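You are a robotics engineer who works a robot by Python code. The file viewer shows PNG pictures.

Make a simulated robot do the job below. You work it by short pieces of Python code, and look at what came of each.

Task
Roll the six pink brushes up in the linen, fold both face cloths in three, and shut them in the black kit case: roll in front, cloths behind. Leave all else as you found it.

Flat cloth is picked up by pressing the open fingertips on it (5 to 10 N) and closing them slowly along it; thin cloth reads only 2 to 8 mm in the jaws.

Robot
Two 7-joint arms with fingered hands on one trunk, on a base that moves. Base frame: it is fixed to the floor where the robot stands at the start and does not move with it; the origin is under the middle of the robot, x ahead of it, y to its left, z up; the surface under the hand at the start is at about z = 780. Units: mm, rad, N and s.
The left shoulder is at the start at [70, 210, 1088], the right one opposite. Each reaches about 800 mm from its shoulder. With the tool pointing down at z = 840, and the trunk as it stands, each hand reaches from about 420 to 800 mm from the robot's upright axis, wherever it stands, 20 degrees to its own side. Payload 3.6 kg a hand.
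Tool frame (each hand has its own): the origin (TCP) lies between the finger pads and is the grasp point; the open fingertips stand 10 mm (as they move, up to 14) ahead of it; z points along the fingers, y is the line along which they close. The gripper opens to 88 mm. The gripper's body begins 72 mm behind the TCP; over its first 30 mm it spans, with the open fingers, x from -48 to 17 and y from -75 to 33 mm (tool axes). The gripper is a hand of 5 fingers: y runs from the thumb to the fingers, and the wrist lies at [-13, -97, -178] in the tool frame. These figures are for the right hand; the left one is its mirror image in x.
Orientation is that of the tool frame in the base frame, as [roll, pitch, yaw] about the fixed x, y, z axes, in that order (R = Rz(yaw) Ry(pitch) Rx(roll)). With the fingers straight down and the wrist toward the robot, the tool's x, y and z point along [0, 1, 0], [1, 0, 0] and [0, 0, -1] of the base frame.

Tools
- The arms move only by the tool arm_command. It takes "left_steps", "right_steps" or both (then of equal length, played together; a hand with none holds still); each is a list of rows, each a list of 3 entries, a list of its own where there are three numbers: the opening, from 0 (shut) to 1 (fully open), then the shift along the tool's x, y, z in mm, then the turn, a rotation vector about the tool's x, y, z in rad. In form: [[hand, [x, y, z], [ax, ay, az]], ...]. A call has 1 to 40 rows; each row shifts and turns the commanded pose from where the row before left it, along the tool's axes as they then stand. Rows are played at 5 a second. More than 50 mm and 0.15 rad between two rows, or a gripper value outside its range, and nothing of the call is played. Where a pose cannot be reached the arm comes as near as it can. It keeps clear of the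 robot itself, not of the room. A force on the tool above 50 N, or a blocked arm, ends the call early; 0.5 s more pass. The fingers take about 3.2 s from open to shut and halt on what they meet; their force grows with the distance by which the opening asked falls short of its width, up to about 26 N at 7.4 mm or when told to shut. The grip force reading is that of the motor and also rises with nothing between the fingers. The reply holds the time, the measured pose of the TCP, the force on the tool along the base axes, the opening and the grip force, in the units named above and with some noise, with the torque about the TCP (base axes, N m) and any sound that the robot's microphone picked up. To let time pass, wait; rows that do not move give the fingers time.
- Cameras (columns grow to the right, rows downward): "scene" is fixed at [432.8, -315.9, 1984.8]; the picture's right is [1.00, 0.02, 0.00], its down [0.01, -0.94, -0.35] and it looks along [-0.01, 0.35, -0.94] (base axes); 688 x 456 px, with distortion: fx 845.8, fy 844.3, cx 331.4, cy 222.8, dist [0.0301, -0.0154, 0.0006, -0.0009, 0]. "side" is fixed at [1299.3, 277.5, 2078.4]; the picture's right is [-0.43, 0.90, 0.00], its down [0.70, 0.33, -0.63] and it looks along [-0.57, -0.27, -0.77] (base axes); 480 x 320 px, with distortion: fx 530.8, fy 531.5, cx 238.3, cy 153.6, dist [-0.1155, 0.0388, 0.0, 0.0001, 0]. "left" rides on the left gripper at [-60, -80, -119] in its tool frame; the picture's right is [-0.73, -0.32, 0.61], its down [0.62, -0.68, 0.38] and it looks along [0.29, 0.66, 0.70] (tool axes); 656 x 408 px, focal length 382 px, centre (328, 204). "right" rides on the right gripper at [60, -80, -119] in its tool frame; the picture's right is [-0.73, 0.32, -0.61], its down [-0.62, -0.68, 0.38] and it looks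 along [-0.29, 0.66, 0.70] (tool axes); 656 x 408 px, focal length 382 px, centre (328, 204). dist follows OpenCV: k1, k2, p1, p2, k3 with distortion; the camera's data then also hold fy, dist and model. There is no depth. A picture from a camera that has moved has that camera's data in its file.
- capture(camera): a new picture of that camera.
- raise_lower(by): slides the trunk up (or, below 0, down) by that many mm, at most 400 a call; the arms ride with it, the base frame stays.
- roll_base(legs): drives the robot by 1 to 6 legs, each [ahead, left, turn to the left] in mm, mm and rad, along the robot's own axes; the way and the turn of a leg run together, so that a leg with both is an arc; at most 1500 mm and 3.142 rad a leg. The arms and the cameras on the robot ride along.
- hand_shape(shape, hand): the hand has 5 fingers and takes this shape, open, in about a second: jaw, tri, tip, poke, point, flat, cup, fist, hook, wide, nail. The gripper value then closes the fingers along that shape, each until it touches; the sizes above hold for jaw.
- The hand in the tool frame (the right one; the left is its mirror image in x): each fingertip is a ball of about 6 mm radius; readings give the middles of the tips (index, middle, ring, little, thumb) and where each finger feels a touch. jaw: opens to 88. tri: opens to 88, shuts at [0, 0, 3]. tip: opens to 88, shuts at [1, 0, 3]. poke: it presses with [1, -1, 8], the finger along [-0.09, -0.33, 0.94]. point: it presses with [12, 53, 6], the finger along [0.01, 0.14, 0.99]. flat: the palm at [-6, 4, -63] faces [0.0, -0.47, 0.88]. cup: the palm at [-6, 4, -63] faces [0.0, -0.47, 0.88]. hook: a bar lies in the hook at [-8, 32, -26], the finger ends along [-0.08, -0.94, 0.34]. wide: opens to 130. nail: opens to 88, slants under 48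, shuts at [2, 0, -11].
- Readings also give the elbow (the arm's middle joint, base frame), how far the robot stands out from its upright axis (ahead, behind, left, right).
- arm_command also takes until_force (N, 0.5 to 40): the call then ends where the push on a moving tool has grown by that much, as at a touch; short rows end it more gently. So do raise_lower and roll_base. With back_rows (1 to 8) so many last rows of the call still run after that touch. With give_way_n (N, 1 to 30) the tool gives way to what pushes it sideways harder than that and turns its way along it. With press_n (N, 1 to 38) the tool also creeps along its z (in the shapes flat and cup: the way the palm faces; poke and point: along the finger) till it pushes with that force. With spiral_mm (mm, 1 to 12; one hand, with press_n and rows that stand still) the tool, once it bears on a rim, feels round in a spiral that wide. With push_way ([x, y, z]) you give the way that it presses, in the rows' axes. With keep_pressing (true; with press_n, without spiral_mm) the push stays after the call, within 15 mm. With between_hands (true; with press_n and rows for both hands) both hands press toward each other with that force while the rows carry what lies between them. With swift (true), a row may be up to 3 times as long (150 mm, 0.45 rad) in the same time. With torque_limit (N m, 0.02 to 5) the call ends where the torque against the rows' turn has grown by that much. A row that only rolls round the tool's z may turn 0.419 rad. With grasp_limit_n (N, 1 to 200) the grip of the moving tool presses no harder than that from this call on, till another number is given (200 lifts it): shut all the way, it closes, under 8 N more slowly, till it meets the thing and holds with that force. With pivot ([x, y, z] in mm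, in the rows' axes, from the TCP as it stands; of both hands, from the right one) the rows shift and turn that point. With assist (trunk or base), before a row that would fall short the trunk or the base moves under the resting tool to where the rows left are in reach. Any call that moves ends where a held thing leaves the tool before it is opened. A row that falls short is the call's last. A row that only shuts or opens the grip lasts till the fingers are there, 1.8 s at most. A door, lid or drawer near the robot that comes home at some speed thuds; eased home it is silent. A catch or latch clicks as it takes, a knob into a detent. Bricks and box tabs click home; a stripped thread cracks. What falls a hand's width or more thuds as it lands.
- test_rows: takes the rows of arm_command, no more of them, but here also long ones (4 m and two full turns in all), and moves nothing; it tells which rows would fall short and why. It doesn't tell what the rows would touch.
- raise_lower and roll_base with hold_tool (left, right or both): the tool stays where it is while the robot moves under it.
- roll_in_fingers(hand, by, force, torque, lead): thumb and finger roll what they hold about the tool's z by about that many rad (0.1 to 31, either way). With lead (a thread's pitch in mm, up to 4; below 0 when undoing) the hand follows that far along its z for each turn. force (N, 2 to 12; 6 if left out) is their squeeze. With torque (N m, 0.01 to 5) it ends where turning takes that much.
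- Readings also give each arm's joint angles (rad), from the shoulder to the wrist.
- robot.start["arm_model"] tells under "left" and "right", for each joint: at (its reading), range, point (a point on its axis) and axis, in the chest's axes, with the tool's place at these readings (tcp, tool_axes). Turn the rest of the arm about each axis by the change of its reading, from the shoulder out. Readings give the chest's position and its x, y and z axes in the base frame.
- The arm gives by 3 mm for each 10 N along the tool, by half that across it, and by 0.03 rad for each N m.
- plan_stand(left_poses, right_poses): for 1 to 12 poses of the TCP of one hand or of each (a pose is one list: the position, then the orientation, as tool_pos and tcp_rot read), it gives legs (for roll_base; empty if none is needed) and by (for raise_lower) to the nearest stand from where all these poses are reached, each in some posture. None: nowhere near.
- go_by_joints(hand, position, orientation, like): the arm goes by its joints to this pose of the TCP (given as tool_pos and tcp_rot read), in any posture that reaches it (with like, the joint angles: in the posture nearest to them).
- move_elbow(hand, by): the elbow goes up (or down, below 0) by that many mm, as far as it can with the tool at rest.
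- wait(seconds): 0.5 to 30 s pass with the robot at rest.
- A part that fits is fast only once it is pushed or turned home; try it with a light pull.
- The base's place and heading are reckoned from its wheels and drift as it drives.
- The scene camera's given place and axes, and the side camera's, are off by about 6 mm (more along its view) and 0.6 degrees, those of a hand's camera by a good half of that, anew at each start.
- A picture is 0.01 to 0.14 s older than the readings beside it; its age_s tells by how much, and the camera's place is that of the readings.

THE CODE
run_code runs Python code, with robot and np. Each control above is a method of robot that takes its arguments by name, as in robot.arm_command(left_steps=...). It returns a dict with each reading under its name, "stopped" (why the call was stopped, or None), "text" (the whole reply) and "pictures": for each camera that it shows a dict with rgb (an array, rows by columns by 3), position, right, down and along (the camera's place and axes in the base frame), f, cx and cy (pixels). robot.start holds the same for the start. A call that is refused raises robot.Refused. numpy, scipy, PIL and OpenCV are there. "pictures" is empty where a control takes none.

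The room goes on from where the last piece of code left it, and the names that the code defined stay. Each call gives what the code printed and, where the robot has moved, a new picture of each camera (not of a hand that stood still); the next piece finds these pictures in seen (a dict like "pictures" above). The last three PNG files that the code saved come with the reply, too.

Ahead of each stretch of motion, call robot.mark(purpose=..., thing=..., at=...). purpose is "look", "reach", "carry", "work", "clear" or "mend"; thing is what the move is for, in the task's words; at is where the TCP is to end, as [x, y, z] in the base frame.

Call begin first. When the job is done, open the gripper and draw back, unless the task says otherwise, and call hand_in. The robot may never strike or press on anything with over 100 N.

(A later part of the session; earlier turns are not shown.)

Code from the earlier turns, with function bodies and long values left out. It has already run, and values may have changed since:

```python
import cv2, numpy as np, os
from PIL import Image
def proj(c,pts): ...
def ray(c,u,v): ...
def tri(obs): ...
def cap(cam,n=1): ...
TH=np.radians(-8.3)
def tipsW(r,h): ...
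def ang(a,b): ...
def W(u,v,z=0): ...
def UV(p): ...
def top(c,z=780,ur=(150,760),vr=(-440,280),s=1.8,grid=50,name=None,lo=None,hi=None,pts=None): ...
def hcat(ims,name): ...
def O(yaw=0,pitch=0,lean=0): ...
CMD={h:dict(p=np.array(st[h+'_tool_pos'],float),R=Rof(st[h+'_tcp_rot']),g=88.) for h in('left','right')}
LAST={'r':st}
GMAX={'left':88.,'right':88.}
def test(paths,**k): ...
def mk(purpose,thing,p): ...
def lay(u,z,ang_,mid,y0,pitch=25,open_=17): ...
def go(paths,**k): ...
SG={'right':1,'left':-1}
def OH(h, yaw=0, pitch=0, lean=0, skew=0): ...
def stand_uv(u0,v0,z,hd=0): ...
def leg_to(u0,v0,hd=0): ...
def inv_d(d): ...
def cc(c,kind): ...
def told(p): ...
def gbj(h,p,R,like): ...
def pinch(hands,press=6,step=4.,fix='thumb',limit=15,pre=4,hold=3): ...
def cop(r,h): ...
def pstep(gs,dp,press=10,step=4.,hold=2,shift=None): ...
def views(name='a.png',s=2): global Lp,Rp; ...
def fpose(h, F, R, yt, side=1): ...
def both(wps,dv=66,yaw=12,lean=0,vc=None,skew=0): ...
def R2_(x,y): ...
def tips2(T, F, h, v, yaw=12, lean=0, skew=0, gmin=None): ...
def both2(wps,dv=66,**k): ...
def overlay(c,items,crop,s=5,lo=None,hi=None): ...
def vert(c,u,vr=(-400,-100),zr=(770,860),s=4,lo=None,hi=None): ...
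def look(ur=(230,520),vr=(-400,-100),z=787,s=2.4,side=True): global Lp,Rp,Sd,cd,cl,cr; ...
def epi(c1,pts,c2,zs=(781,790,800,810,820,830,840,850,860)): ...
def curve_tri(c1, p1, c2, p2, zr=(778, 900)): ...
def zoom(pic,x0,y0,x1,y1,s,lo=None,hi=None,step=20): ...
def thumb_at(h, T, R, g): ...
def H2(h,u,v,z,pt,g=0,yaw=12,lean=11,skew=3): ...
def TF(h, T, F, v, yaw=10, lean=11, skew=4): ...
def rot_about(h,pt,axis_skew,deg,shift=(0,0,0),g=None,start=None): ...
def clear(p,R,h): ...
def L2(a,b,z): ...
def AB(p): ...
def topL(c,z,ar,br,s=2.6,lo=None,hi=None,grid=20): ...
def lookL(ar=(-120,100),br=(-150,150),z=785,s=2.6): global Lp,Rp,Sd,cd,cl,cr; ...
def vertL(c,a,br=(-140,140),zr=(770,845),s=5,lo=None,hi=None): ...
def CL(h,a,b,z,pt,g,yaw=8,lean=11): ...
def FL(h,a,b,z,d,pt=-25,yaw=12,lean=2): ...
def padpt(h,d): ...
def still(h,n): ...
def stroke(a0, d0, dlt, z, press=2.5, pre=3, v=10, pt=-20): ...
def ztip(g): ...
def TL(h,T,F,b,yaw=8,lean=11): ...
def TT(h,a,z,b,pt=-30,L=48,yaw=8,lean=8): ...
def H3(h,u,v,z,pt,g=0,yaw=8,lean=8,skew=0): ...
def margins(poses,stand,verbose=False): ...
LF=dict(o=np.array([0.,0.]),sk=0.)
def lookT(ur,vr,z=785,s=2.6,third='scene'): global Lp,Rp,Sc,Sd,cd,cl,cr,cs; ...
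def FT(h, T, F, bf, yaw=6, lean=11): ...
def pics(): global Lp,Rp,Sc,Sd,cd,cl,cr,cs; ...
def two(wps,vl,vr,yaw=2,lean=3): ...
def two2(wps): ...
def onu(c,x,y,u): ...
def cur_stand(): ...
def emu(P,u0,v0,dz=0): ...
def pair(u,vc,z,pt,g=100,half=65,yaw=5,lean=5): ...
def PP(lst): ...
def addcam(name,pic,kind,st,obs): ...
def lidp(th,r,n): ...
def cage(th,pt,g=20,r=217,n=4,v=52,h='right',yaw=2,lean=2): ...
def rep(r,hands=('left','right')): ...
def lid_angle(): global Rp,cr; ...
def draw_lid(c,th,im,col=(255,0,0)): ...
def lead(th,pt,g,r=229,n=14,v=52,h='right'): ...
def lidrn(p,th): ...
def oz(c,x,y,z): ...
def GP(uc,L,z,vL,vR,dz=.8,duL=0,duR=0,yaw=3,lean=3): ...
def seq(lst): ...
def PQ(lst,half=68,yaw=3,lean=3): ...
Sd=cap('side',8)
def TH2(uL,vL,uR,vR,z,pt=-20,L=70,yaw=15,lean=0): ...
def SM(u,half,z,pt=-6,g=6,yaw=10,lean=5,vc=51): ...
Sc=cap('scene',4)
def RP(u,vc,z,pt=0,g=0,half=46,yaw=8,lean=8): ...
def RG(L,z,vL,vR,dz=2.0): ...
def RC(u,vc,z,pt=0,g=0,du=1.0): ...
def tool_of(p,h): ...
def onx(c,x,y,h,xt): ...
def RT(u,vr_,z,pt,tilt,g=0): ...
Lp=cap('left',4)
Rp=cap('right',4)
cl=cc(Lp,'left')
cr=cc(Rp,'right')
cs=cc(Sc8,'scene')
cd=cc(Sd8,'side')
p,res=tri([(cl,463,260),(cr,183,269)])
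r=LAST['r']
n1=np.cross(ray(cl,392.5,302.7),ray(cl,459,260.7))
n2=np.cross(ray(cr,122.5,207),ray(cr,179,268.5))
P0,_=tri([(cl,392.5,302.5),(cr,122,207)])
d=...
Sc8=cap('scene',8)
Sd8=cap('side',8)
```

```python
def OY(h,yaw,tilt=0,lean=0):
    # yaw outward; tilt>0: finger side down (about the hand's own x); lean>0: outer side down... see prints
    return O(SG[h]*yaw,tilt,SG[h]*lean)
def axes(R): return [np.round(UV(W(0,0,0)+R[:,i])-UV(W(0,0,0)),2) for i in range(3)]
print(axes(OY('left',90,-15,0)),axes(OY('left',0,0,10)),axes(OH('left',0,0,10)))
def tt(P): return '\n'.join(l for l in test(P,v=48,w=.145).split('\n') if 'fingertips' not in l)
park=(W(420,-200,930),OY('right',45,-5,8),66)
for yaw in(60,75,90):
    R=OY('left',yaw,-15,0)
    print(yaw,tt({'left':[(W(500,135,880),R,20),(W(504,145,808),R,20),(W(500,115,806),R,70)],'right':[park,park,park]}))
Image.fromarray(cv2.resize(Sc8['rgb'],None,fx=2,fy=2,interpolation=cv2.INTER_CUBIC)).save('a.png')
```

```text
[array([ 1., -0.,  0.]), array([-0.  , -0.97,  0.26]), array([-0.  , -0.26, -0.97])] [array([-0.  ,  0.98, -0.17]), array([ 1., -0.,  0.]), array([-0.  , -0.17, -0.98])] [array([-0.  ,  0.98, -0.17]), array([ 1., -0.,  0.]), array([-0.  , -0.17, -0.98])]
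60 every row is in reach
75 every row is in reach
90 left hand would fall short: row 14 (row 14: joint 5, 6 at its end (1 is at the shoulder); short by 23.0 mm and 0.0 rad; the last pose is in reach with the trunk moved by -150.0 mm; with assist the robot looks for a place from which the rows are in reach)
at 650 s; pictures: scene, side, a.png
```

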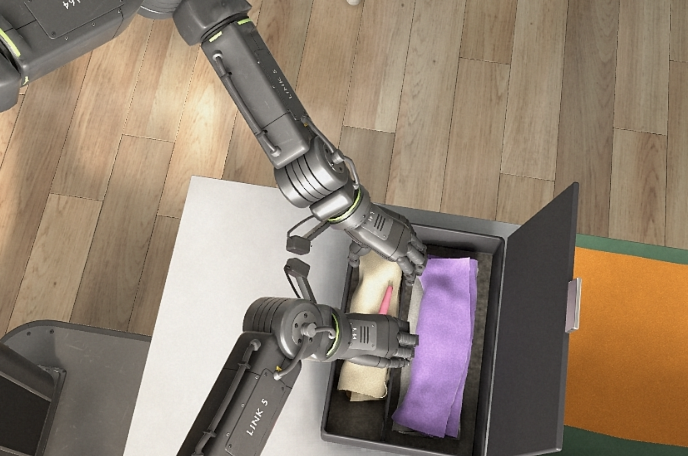

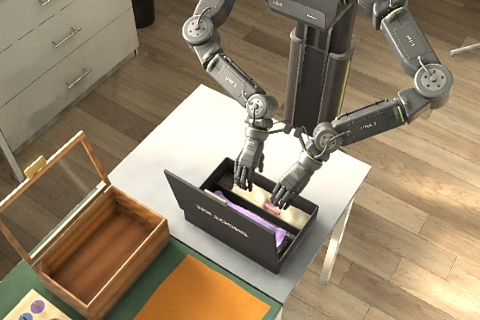

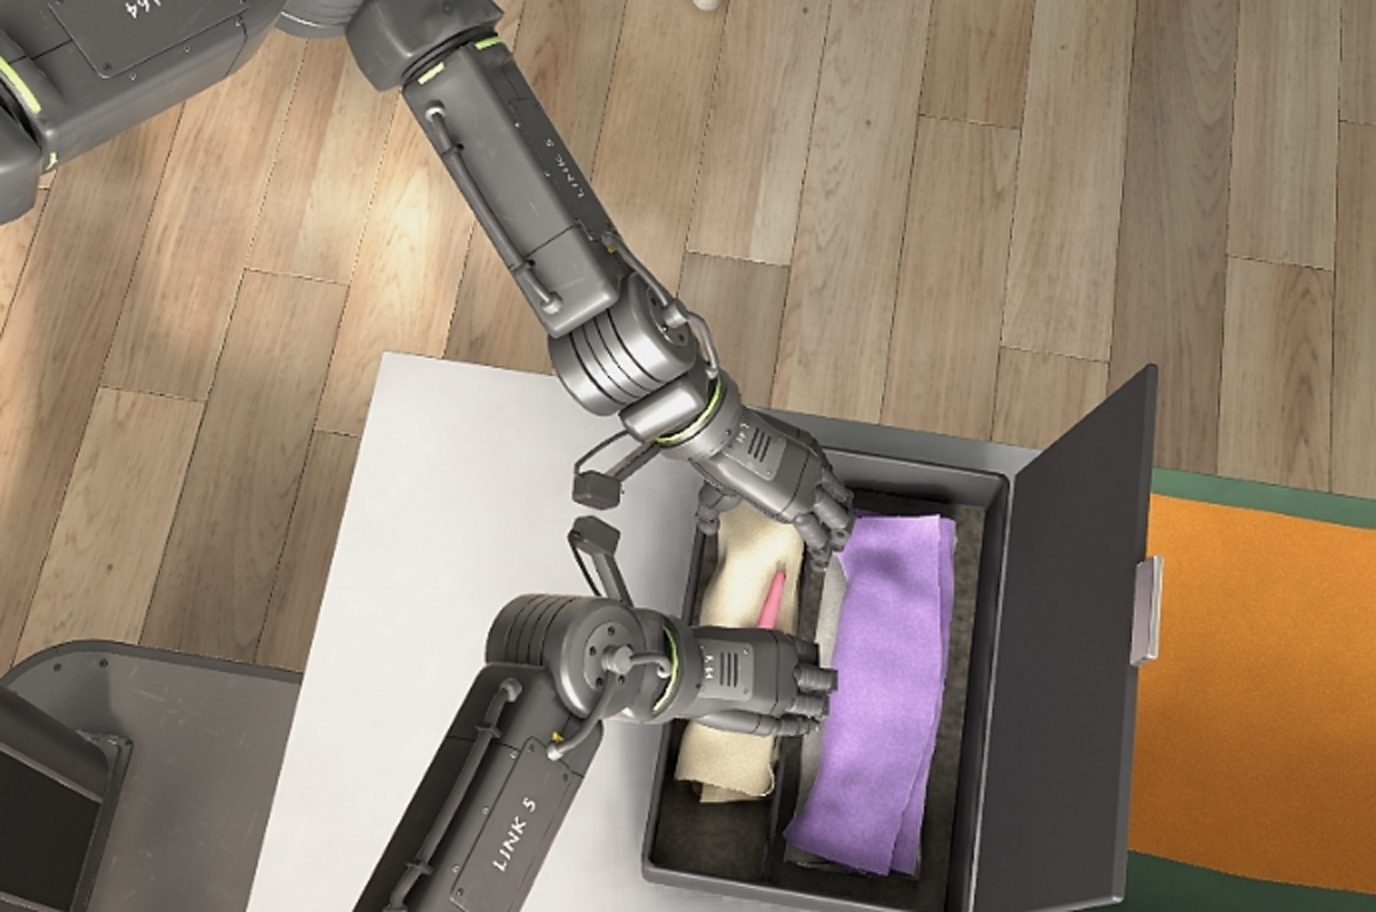

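```python
def OL(yaw,tilt,lean): return O(-yaw,tilt,lean)   # left hand; lean>0: outer side up
print(axes(OL(85,-15,12)))
for lean in(0,10,20):
  for yaw in(78,84,90):
    R=OL(yaw,-15,lean);R0=OL(72,-15,lean)
    t=tt({'left':[(W(500,135,880),R0,20),(W(502,145,808),R0,20),(W(497,115,806),R,70)],'right':[park,park,park]})
    print(lean,yaw,t[:150])
for lean in(0,10):
  for yaw in(45,60,75,90):
    R=OL(yaw,0,lean)
    t=tt({'left':[(W(480,100,900),OL(60,-10,5),20),(W(480,-35,880),R,20),(W(480,-35,800),R,20),(W(480,15,800),R,20)],'right':[park]*4})
    print('2:',lean,yaw,t[:150])
```

```text
[array([0.97, 0.14, 0.2 ]), array([ 0.08, -0.96,  0.26]), array([ 0.23, -0.23, -0.94])]
0 78 every row is in reach
0 84 every row is in reach
0 90 every row is in reach
10 78 every row is in reach
10 84 every row is in reach
10 90 every row is in reach
20 78 every row is in reach
20 84 every row is in reach
20 90 every row is in reach
2: 0 45 every row is in reach
2: 0 60 every row is in reach
2: 0 75 every row is in reach
2: 0 90 every row is in reach
2: 10 45 every row is in reach
2: 10 60 every row is in reach
2: 10 75 every row is in reach
2: 10 90 every row is in reach
at 650 s; pictures: scene, side
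```

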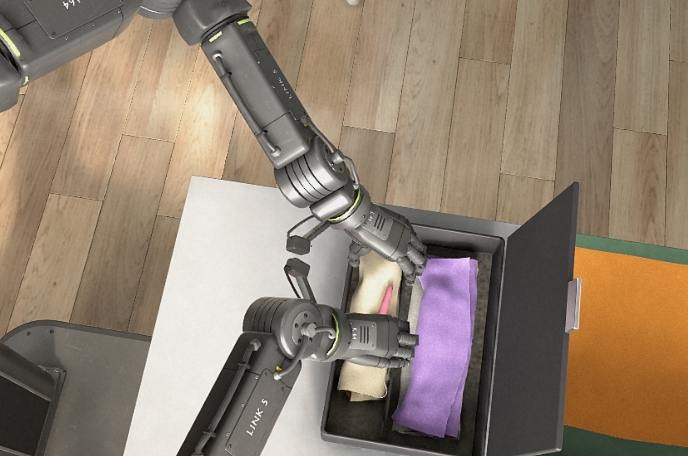

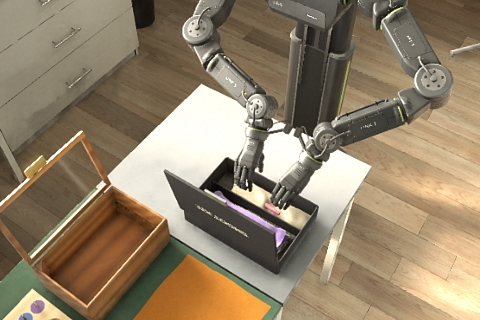

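```python
pre=(W(500,138,872),OL(76,-14,6),24)
mk('mend','pink brush',pre[0])
r=robot.hand_shape(shape='tri',hand='left');LAST['r']=r
GMAX['left']=88.;CMD['left']['g']=88.
print(r['left_fingertips'],r['left_gripper_width'])
mid=(W(490,125,895),OL(25,-8,-3),66)
r=go({'left':[mid,pre],'right':[(W(465,-80,915),OY('right',20,-5,8),66),park]},v=44,w=.14,hold=1)
print(r['left_fingertips'],r['left_gripper_width'])
lookT((430,560),(-120,230),z=812,s=2.8)
```

```text
[[-7.1, 48.5, 3.1], [7.8, 49.5, 3.5], [20.5, -5.7, -44.2], [31.3, -8.7, -46.0], [-0.2, -49.9, 1.2]] 81.4
rows 13 t 654.8 stopped: None
   left uvz [498.3 138.  871.3] F [ 0.3 -0.9  0.3] w 24.6 grip 0.0
   right uvz [ 419.6 -199.3  929.7] F [-0.8 -0.7 -0.3] w 67.4 grip 0.0
[[-6.9, 17.9, 3.2], [8.6, 17.7, 2.3], [21.0, -5.4, -46.5], [31.5, -6.5, -51.4], [0.1, -18.9, 2.0]] 24.6
left [[496.4, 118.6, 871.9], [511.1, 123.1, 874.2], [509.9, 158.4, 916.9], [494.2, 155.4, 864.8]]
right [[442.8, -168.4, 930.3], [453.2, -177.6, 928.3], [464.0, -187.7, 929.6], [391.6, -227.1, 923.3]]
at 655 s; pictures: scene, right, left, side, a.png, b.png, c.png
```

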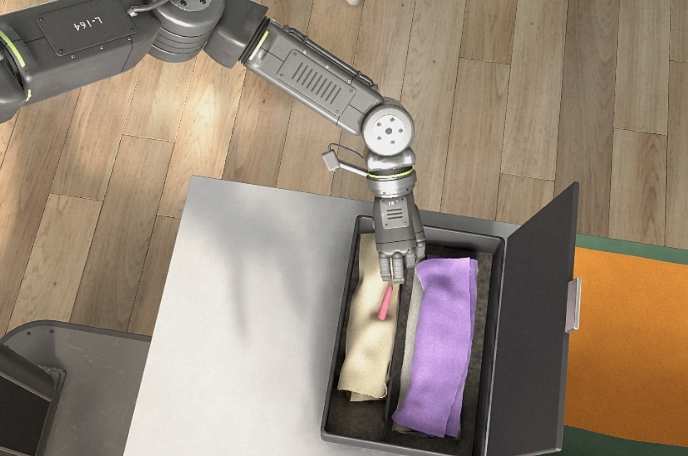

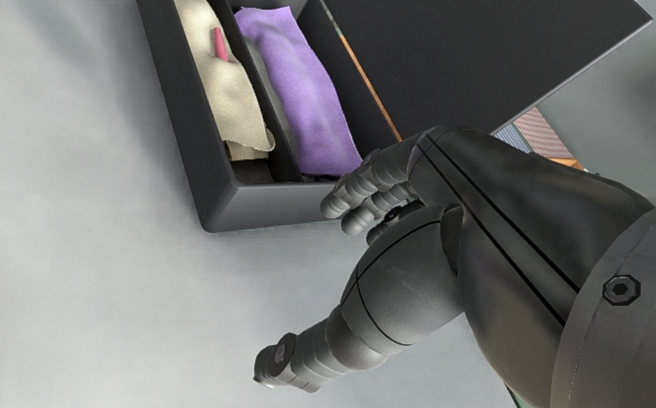

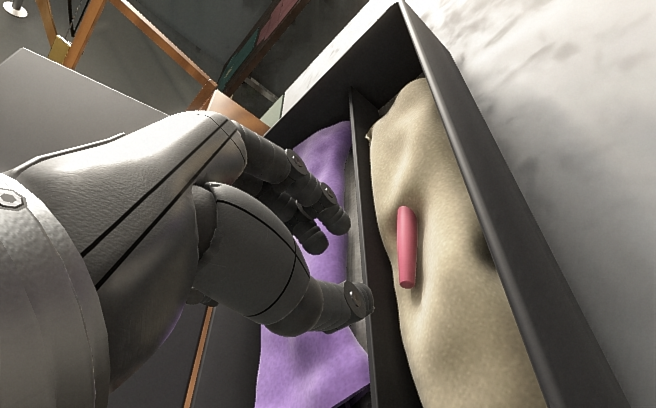

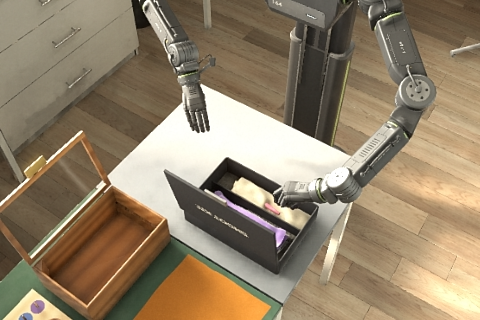

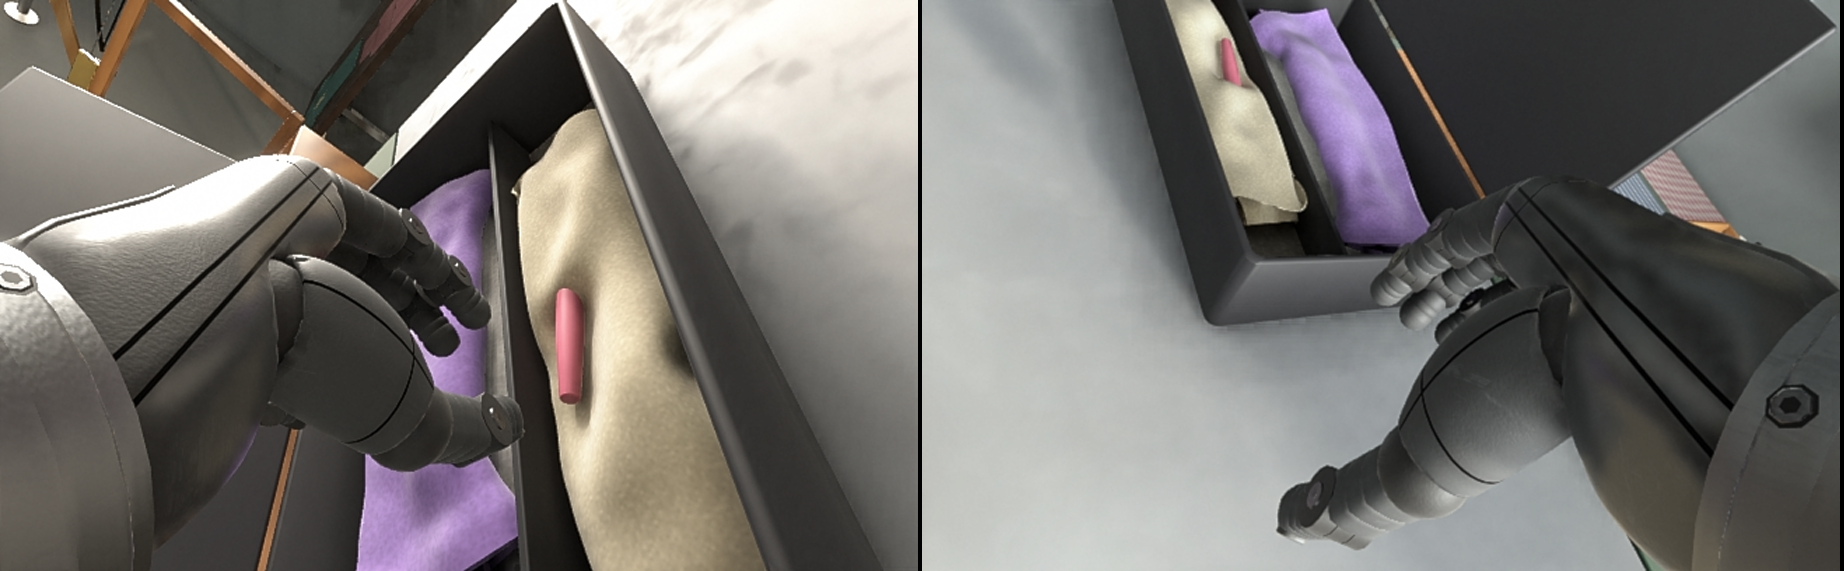

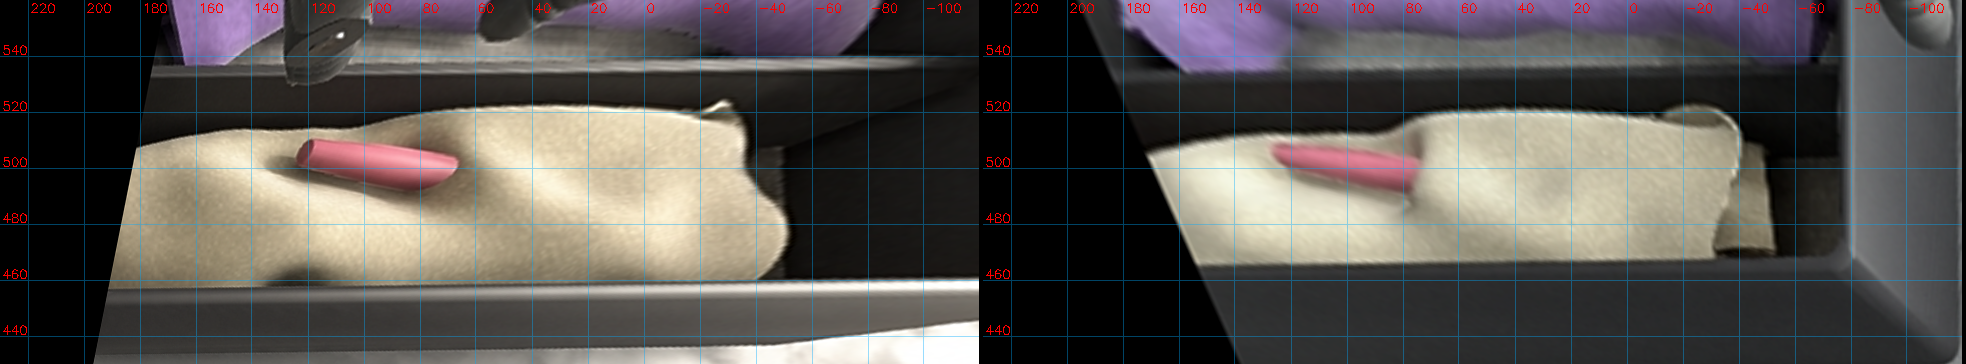

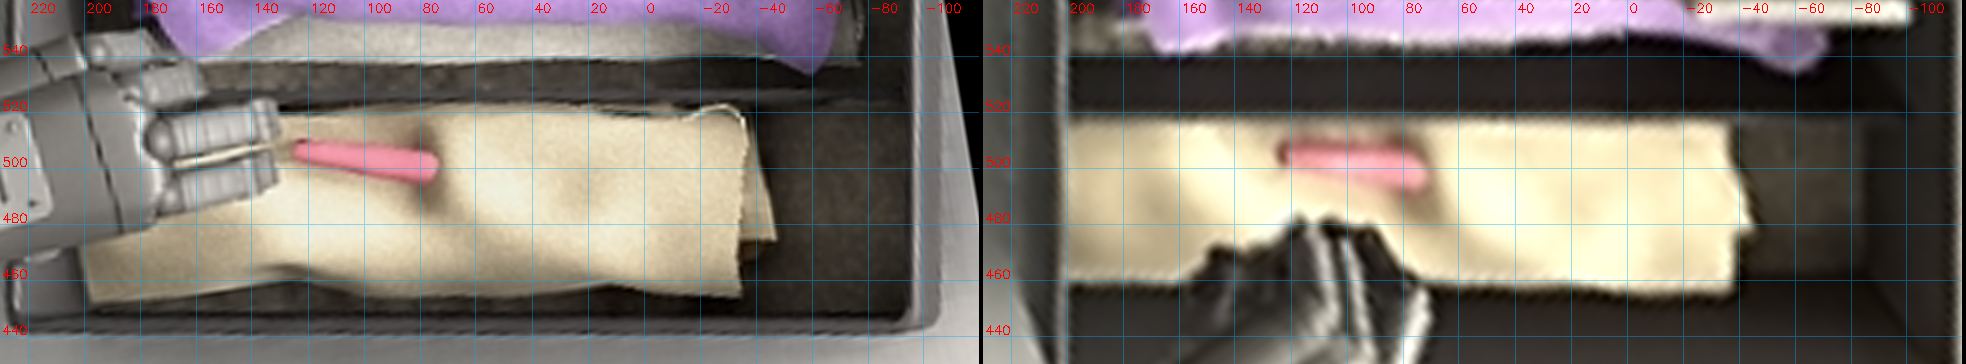

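```python
def TF(T,F,lean=2):
    T=np.array(T,float);F=np.array(F,float);d=F-T;L=np.linalg.norm(d);g=L-12.2
    yaw=np.degrees(np.arctan2(-d[1],d[0]));tilt=-np.degrees(np.arcsin(d[2]/L))
    R=OL(yaw,tilt,lean);f=np.array([0.8,g/2+5.6,2.7])
    return W(*F)-R@f,R,g
def chk(P):
    p,R,g=P;return [list(AB(p+R@np.array(x))) for x in((-7,g/2+5.6,3),(8.6,g/2+5.6,2.3),(0,-g/2-6.6,2))],round(g,1)
A0=TF((497,164,835),(505,135,842));A1=TF((497,164,805.5),(505,135,812.5))
print(chk(A1))
mk('mend','pink brush',A1[0])
r=go({'left':[A0,A1]},v=14,until_force=6)
lookT((430,560),(-120,230),z=812,s=2.8)
```

```text
([[497.5, 132.8, 811.9], [512.5, 137.2, 813.2], [496.2, 163.9, 806.2]], 18.7)
rows 5 t 657.9 stopped: None
   left uvz [498.9 149.3 810.8] F [ 0.6 -0.4  0.2] w 19.3 grip 0.1
left [[496.4, 132.4, 811.6], [511.3, 137.0, 811.7], [513.5, 170.4, 854.8], [494.6, 163.7, 805.8]]
right [[443.1, -168.8, 930.5], [453.4, -178.0, 928.5], [464.2, -188.0, 929.8], [391.9, -227.5, 923.5]]
at 658 s; pictures: scene, left, side, a.png, b.png, c.png
```

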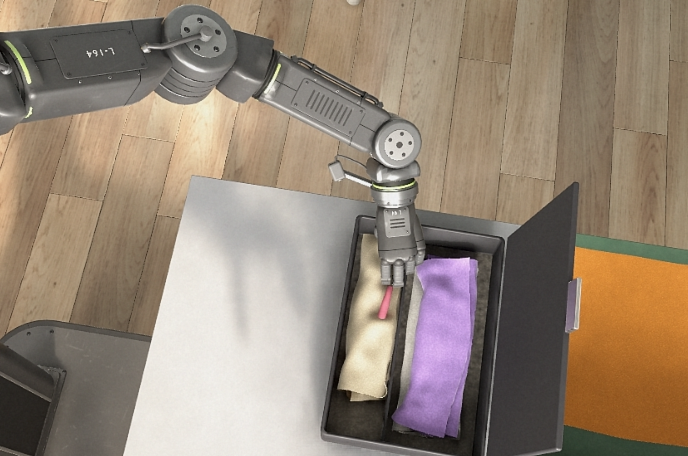

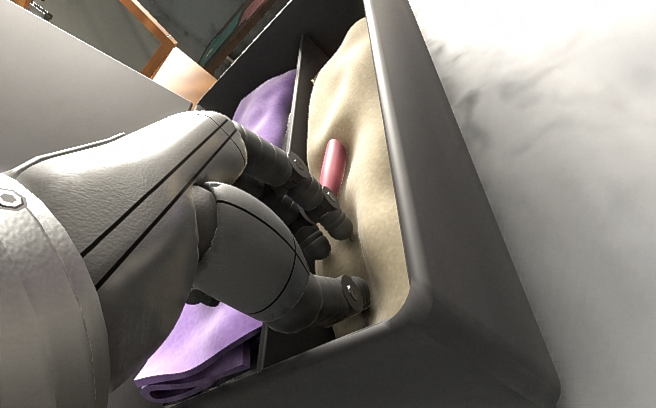

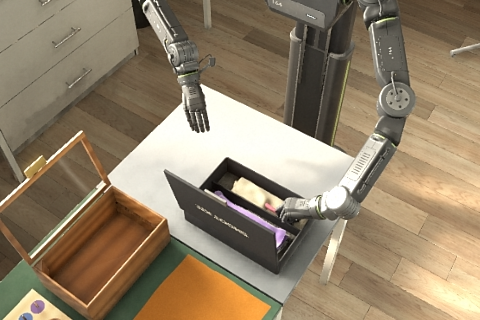

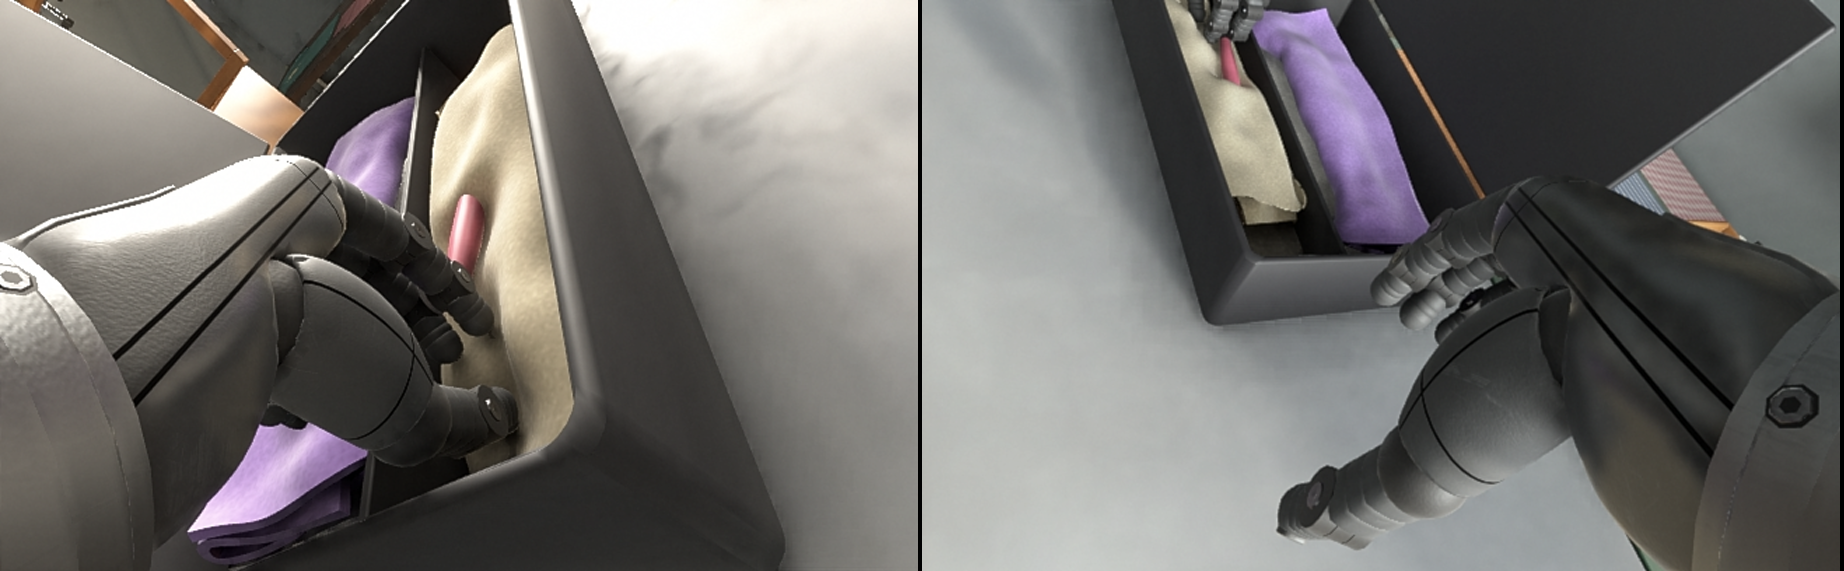

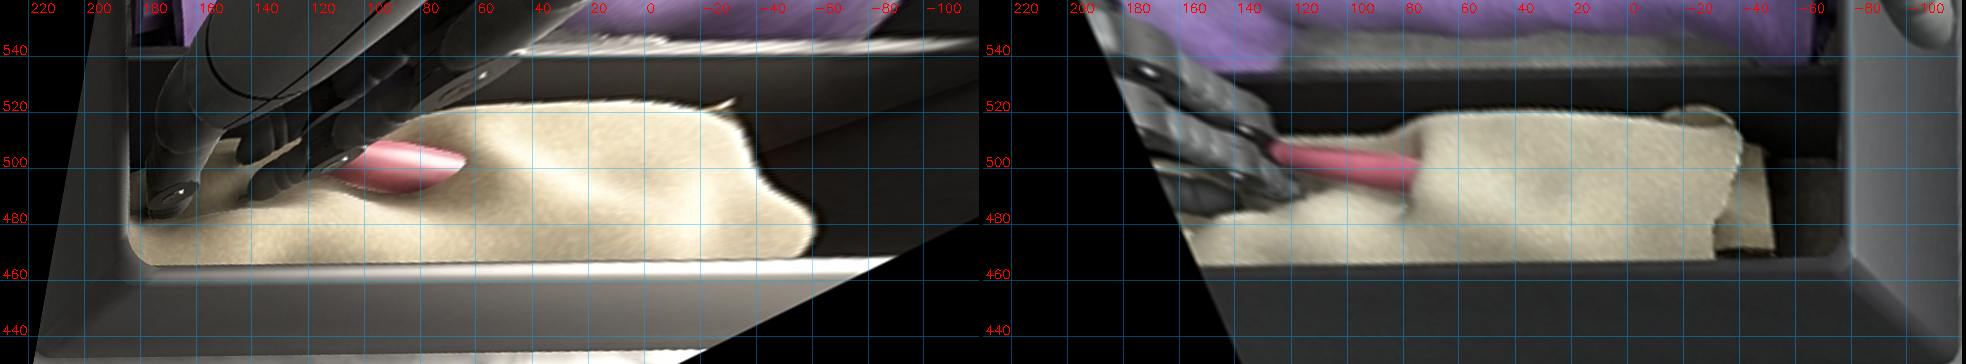

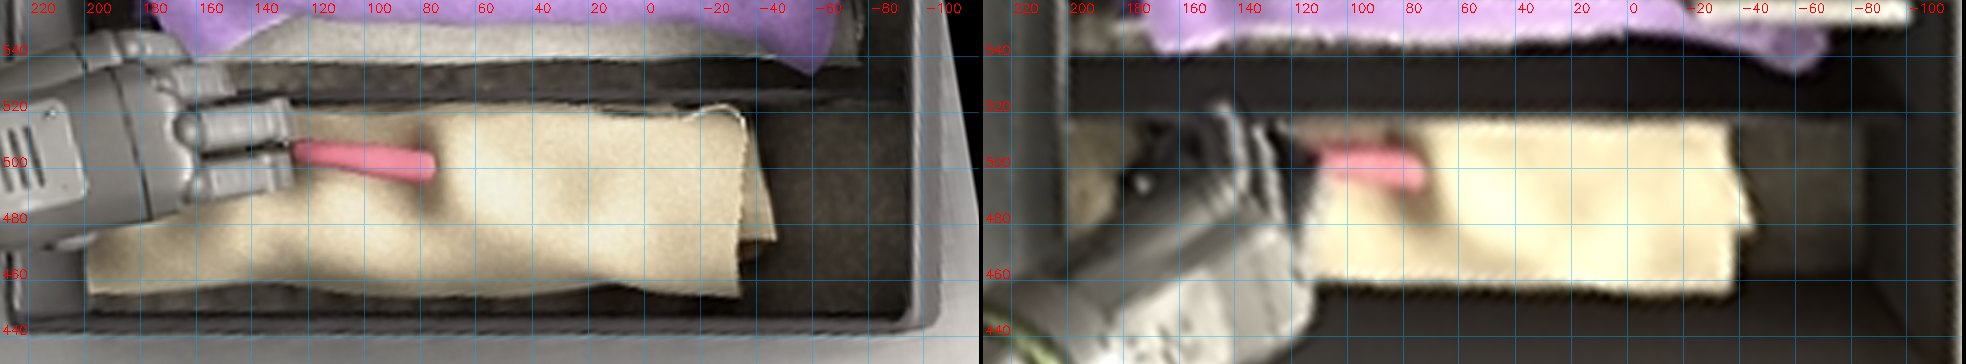

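```python
A2=TF((497.5,164,801),(505.5,128,810.5));A3=TF((497.5,164,798.5),(503.8,112,809.5))
mk('mend','pink brush',A3[0])
r=go({'left':[A2,A3]},v=8,gv=3.2,until_force=9,hold=2)
print([l for l in r['text'].split('\n') if 'touch' in l or 'mean' in l])
def lk():
    global Lp,Rp,Sd,Sc,cl,cr,cd,cs
    Lp=cap('left',2);Rp=cap('right',3);cl=cc(Lp,'left');cr=cc(Rp,'right');Sd=cap('side',4);cd=cc(Sd,'side');Sc=cap('scene',4);cs=cc(Sc,'scene')
    hcat([zoom(Lp,220,20,440,340,2.2,step=1000),zoom(Rp,160,0,320,200,3.52,step=1000)],'a.png')
    hcat([top(cs,812,(430,560),(-120,230),2.8,20),top(cd,812,(430,560),(-120,230),2.8,20)],'b.png')
    r=LAST['r'];print([list(AB(x)) for x in tipsW(r,'left')[[0,1,4]]])
lk()
```

```text
rows 10 t 660.5 stopped: None
   left uvz [498.7 137.2 806.9] F [1.1 0.1 2.5] w 42.6 grip 5.5
['left_mean force: [0.79, -0.44, 3.27]', 'right_mean force: [-0.95, -0.54, -0.08]']
[[494.7, 108.3, 809.1], [509.7, 112.9, 809.9], [495.5, 166.0, 799.2]]
at 661 s; pictures: scene, left, side, a.png, b.png
```

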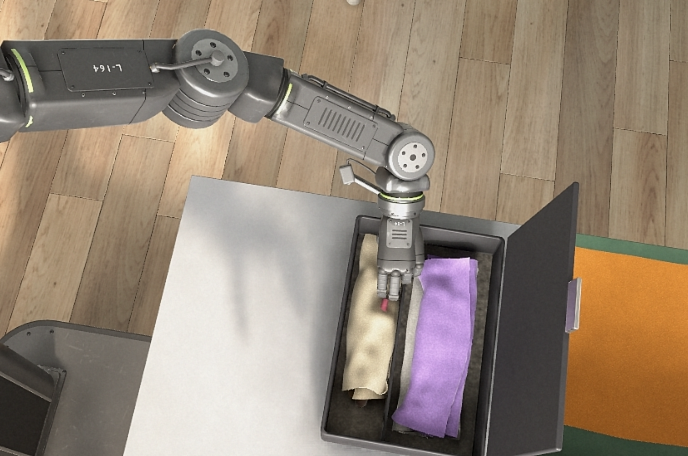

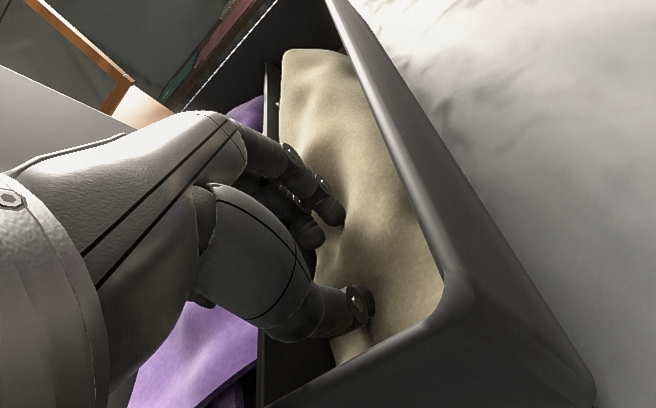

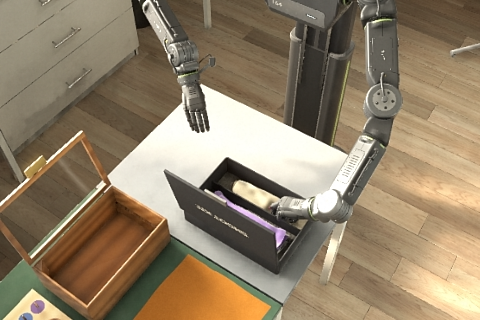

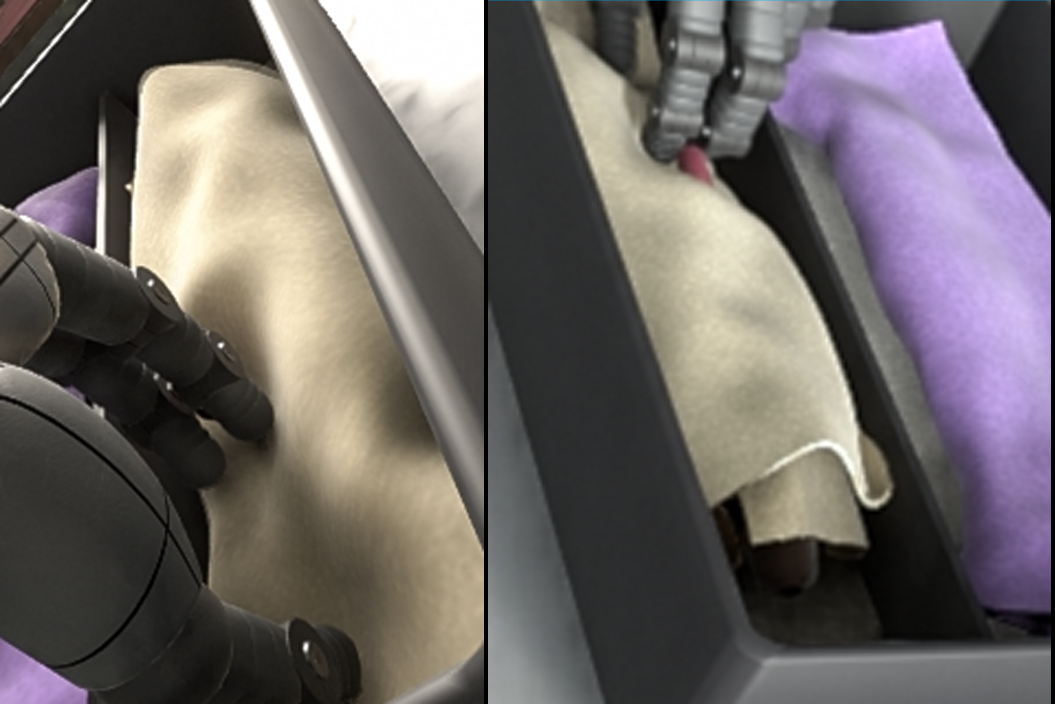

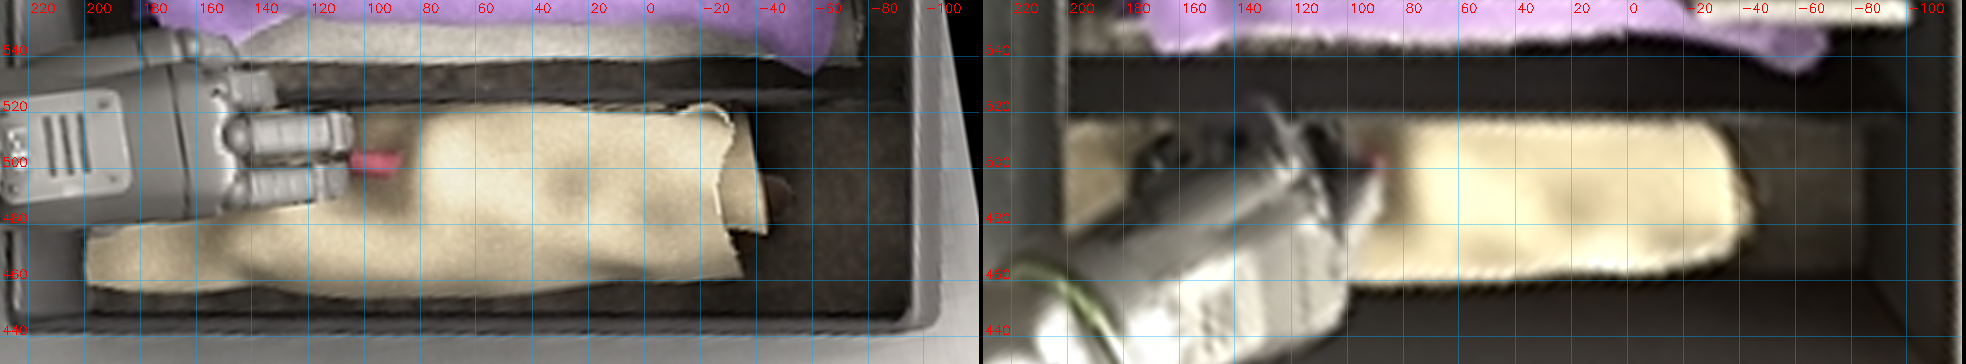

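```python
A4=TF((497.5,164,798.5),(503,99,807.5))
mk('mend','pink brush',A4[0])
r=go({'left':[A4]},v=8,gv=3.2,until_force=9,hold=2)
print([l for l in r['text'].split('\n') if 'touch' in l or 'left_mean' in l])
lk()
```

```text
rows 6 t 663.0 stopped: None
   left uvz [498.6 131.  805.3] F [0.8 0.2 2.8] w 47.4 grip 3.6
['left_mean force: [0.72, -0.24, 2.9]', 'left_touch: [[-9.9, 32.7, 9.3], -, -, -, -]']
[[494.2, 99.5, 805.5], [507.9, 103.5, 806.5], [496.0, 157.9, 798.7]]
at 664 s; pictures: scene, left, side, a.png, b.png
```

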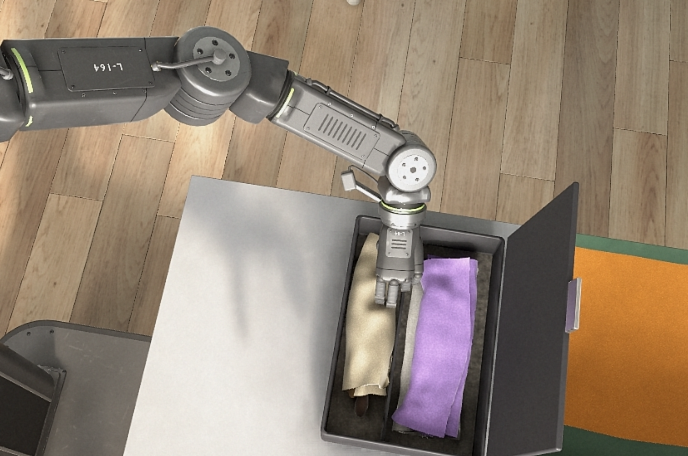

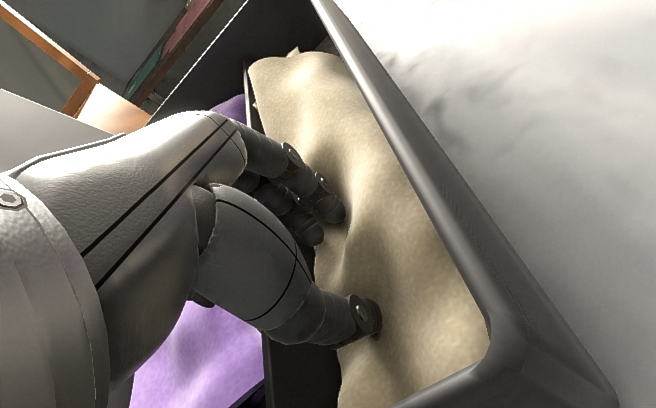

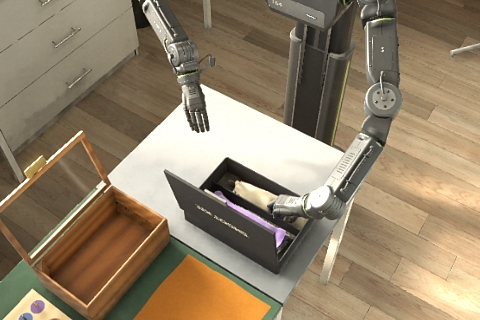

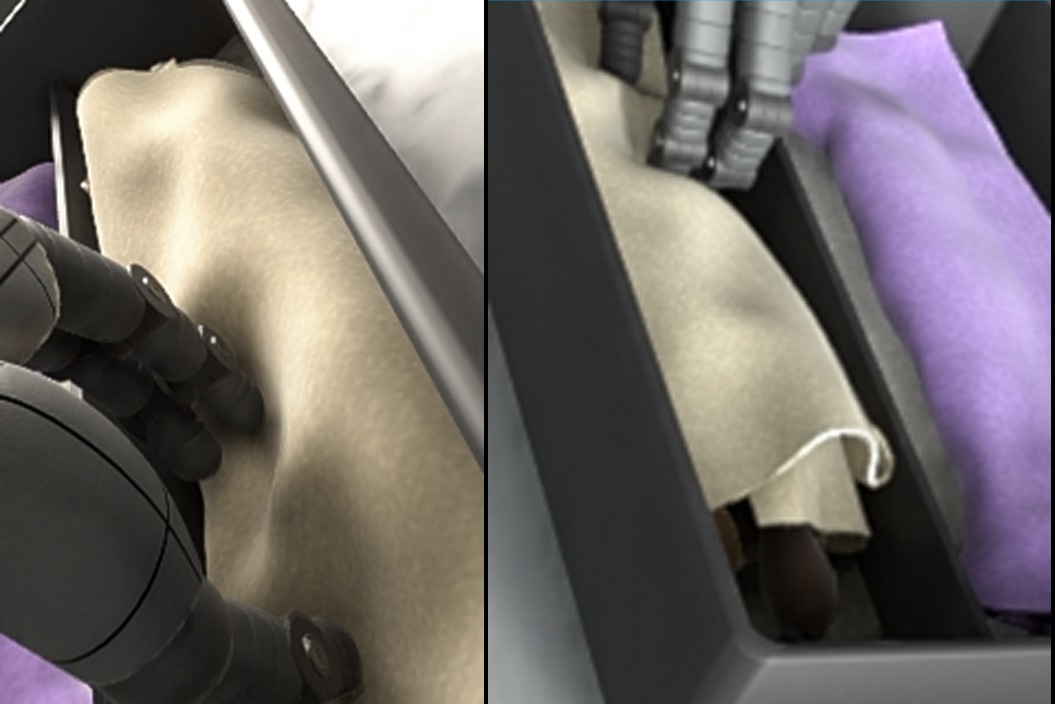

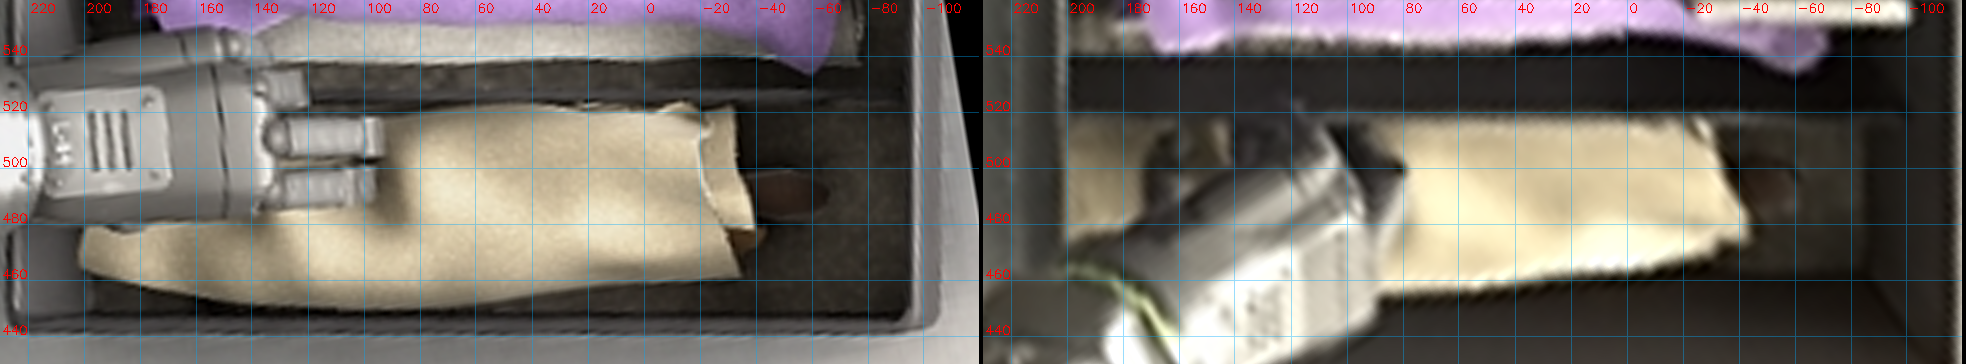

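```python
Sc8=cap('scene',10);Sd8=cap('side',10);Rp=cap('right',6)
hcat([zoom(Sc8,365,285,415,325,14,step=1000),zoom(Rp,190,15,250,75,9.33,step=1000),zoom(Sd8,255,190,295,230,14,step=1000)],'a.png')
print(proj(cs,W(501,95,805)),proj(cr,W(501,95,805)),proj(cd,W(501,95,805)))
```

```text
[[383.69 306.61]] [[218.08  51.85]] [[271.4  209.72]]
at 664 s; pictures: a.png
```

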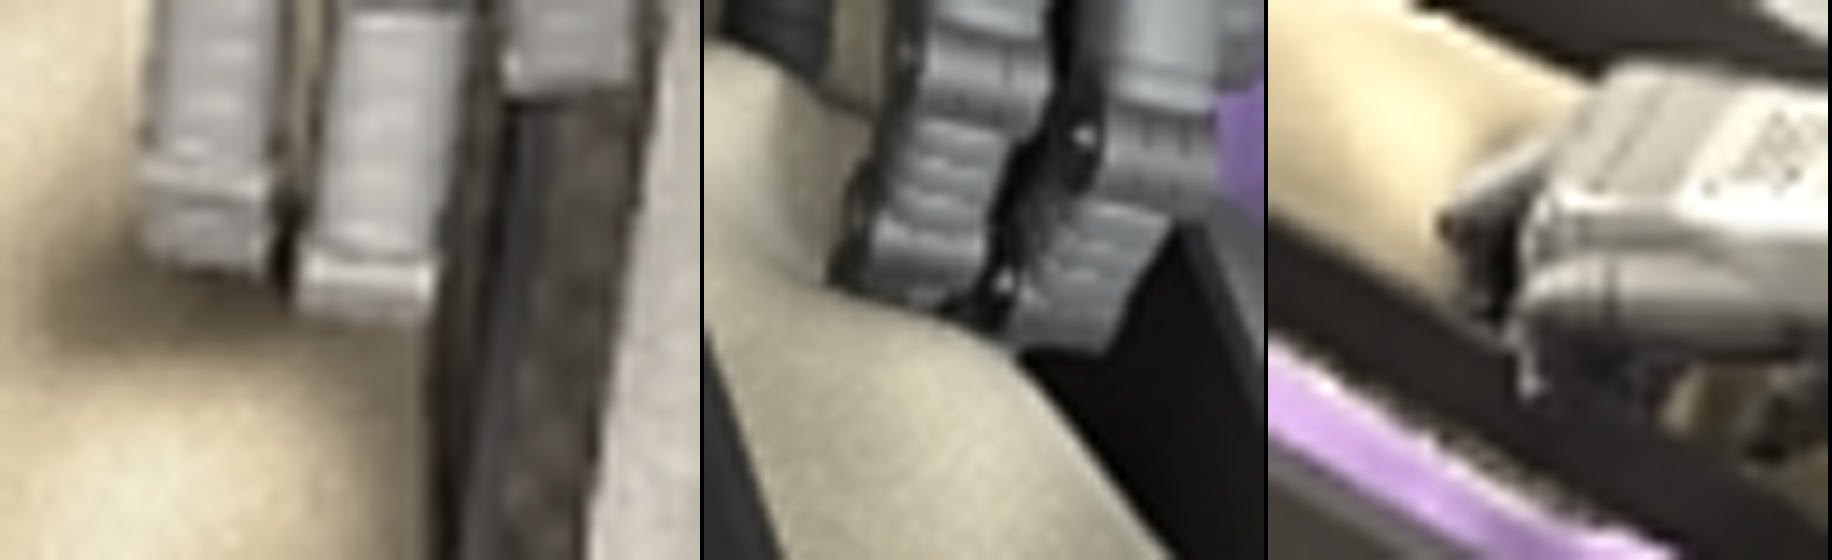

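```python
A5=TF((497.5,159,806),(503,102,817));A6=TF((497,160,826),(502,104,838))
mk('mend','pink brush',A6[0])
r=go({'left':[A5,A6]},v=10,gv=4,hold=1)
lk()
```

```text
rows 5 t 665.4 stopped: None
   left uvz [497.3 131.8 833.9] F [ 0.6  0.1 -0.6] w 45.3 grip 0.1
[[493.9, 102.3, 835.6], [508.0, 103.6, 837.3], [494.2, 160.2, 825.1]]
at 665 s; pictures: scene, left, side, a.png, b.png
```

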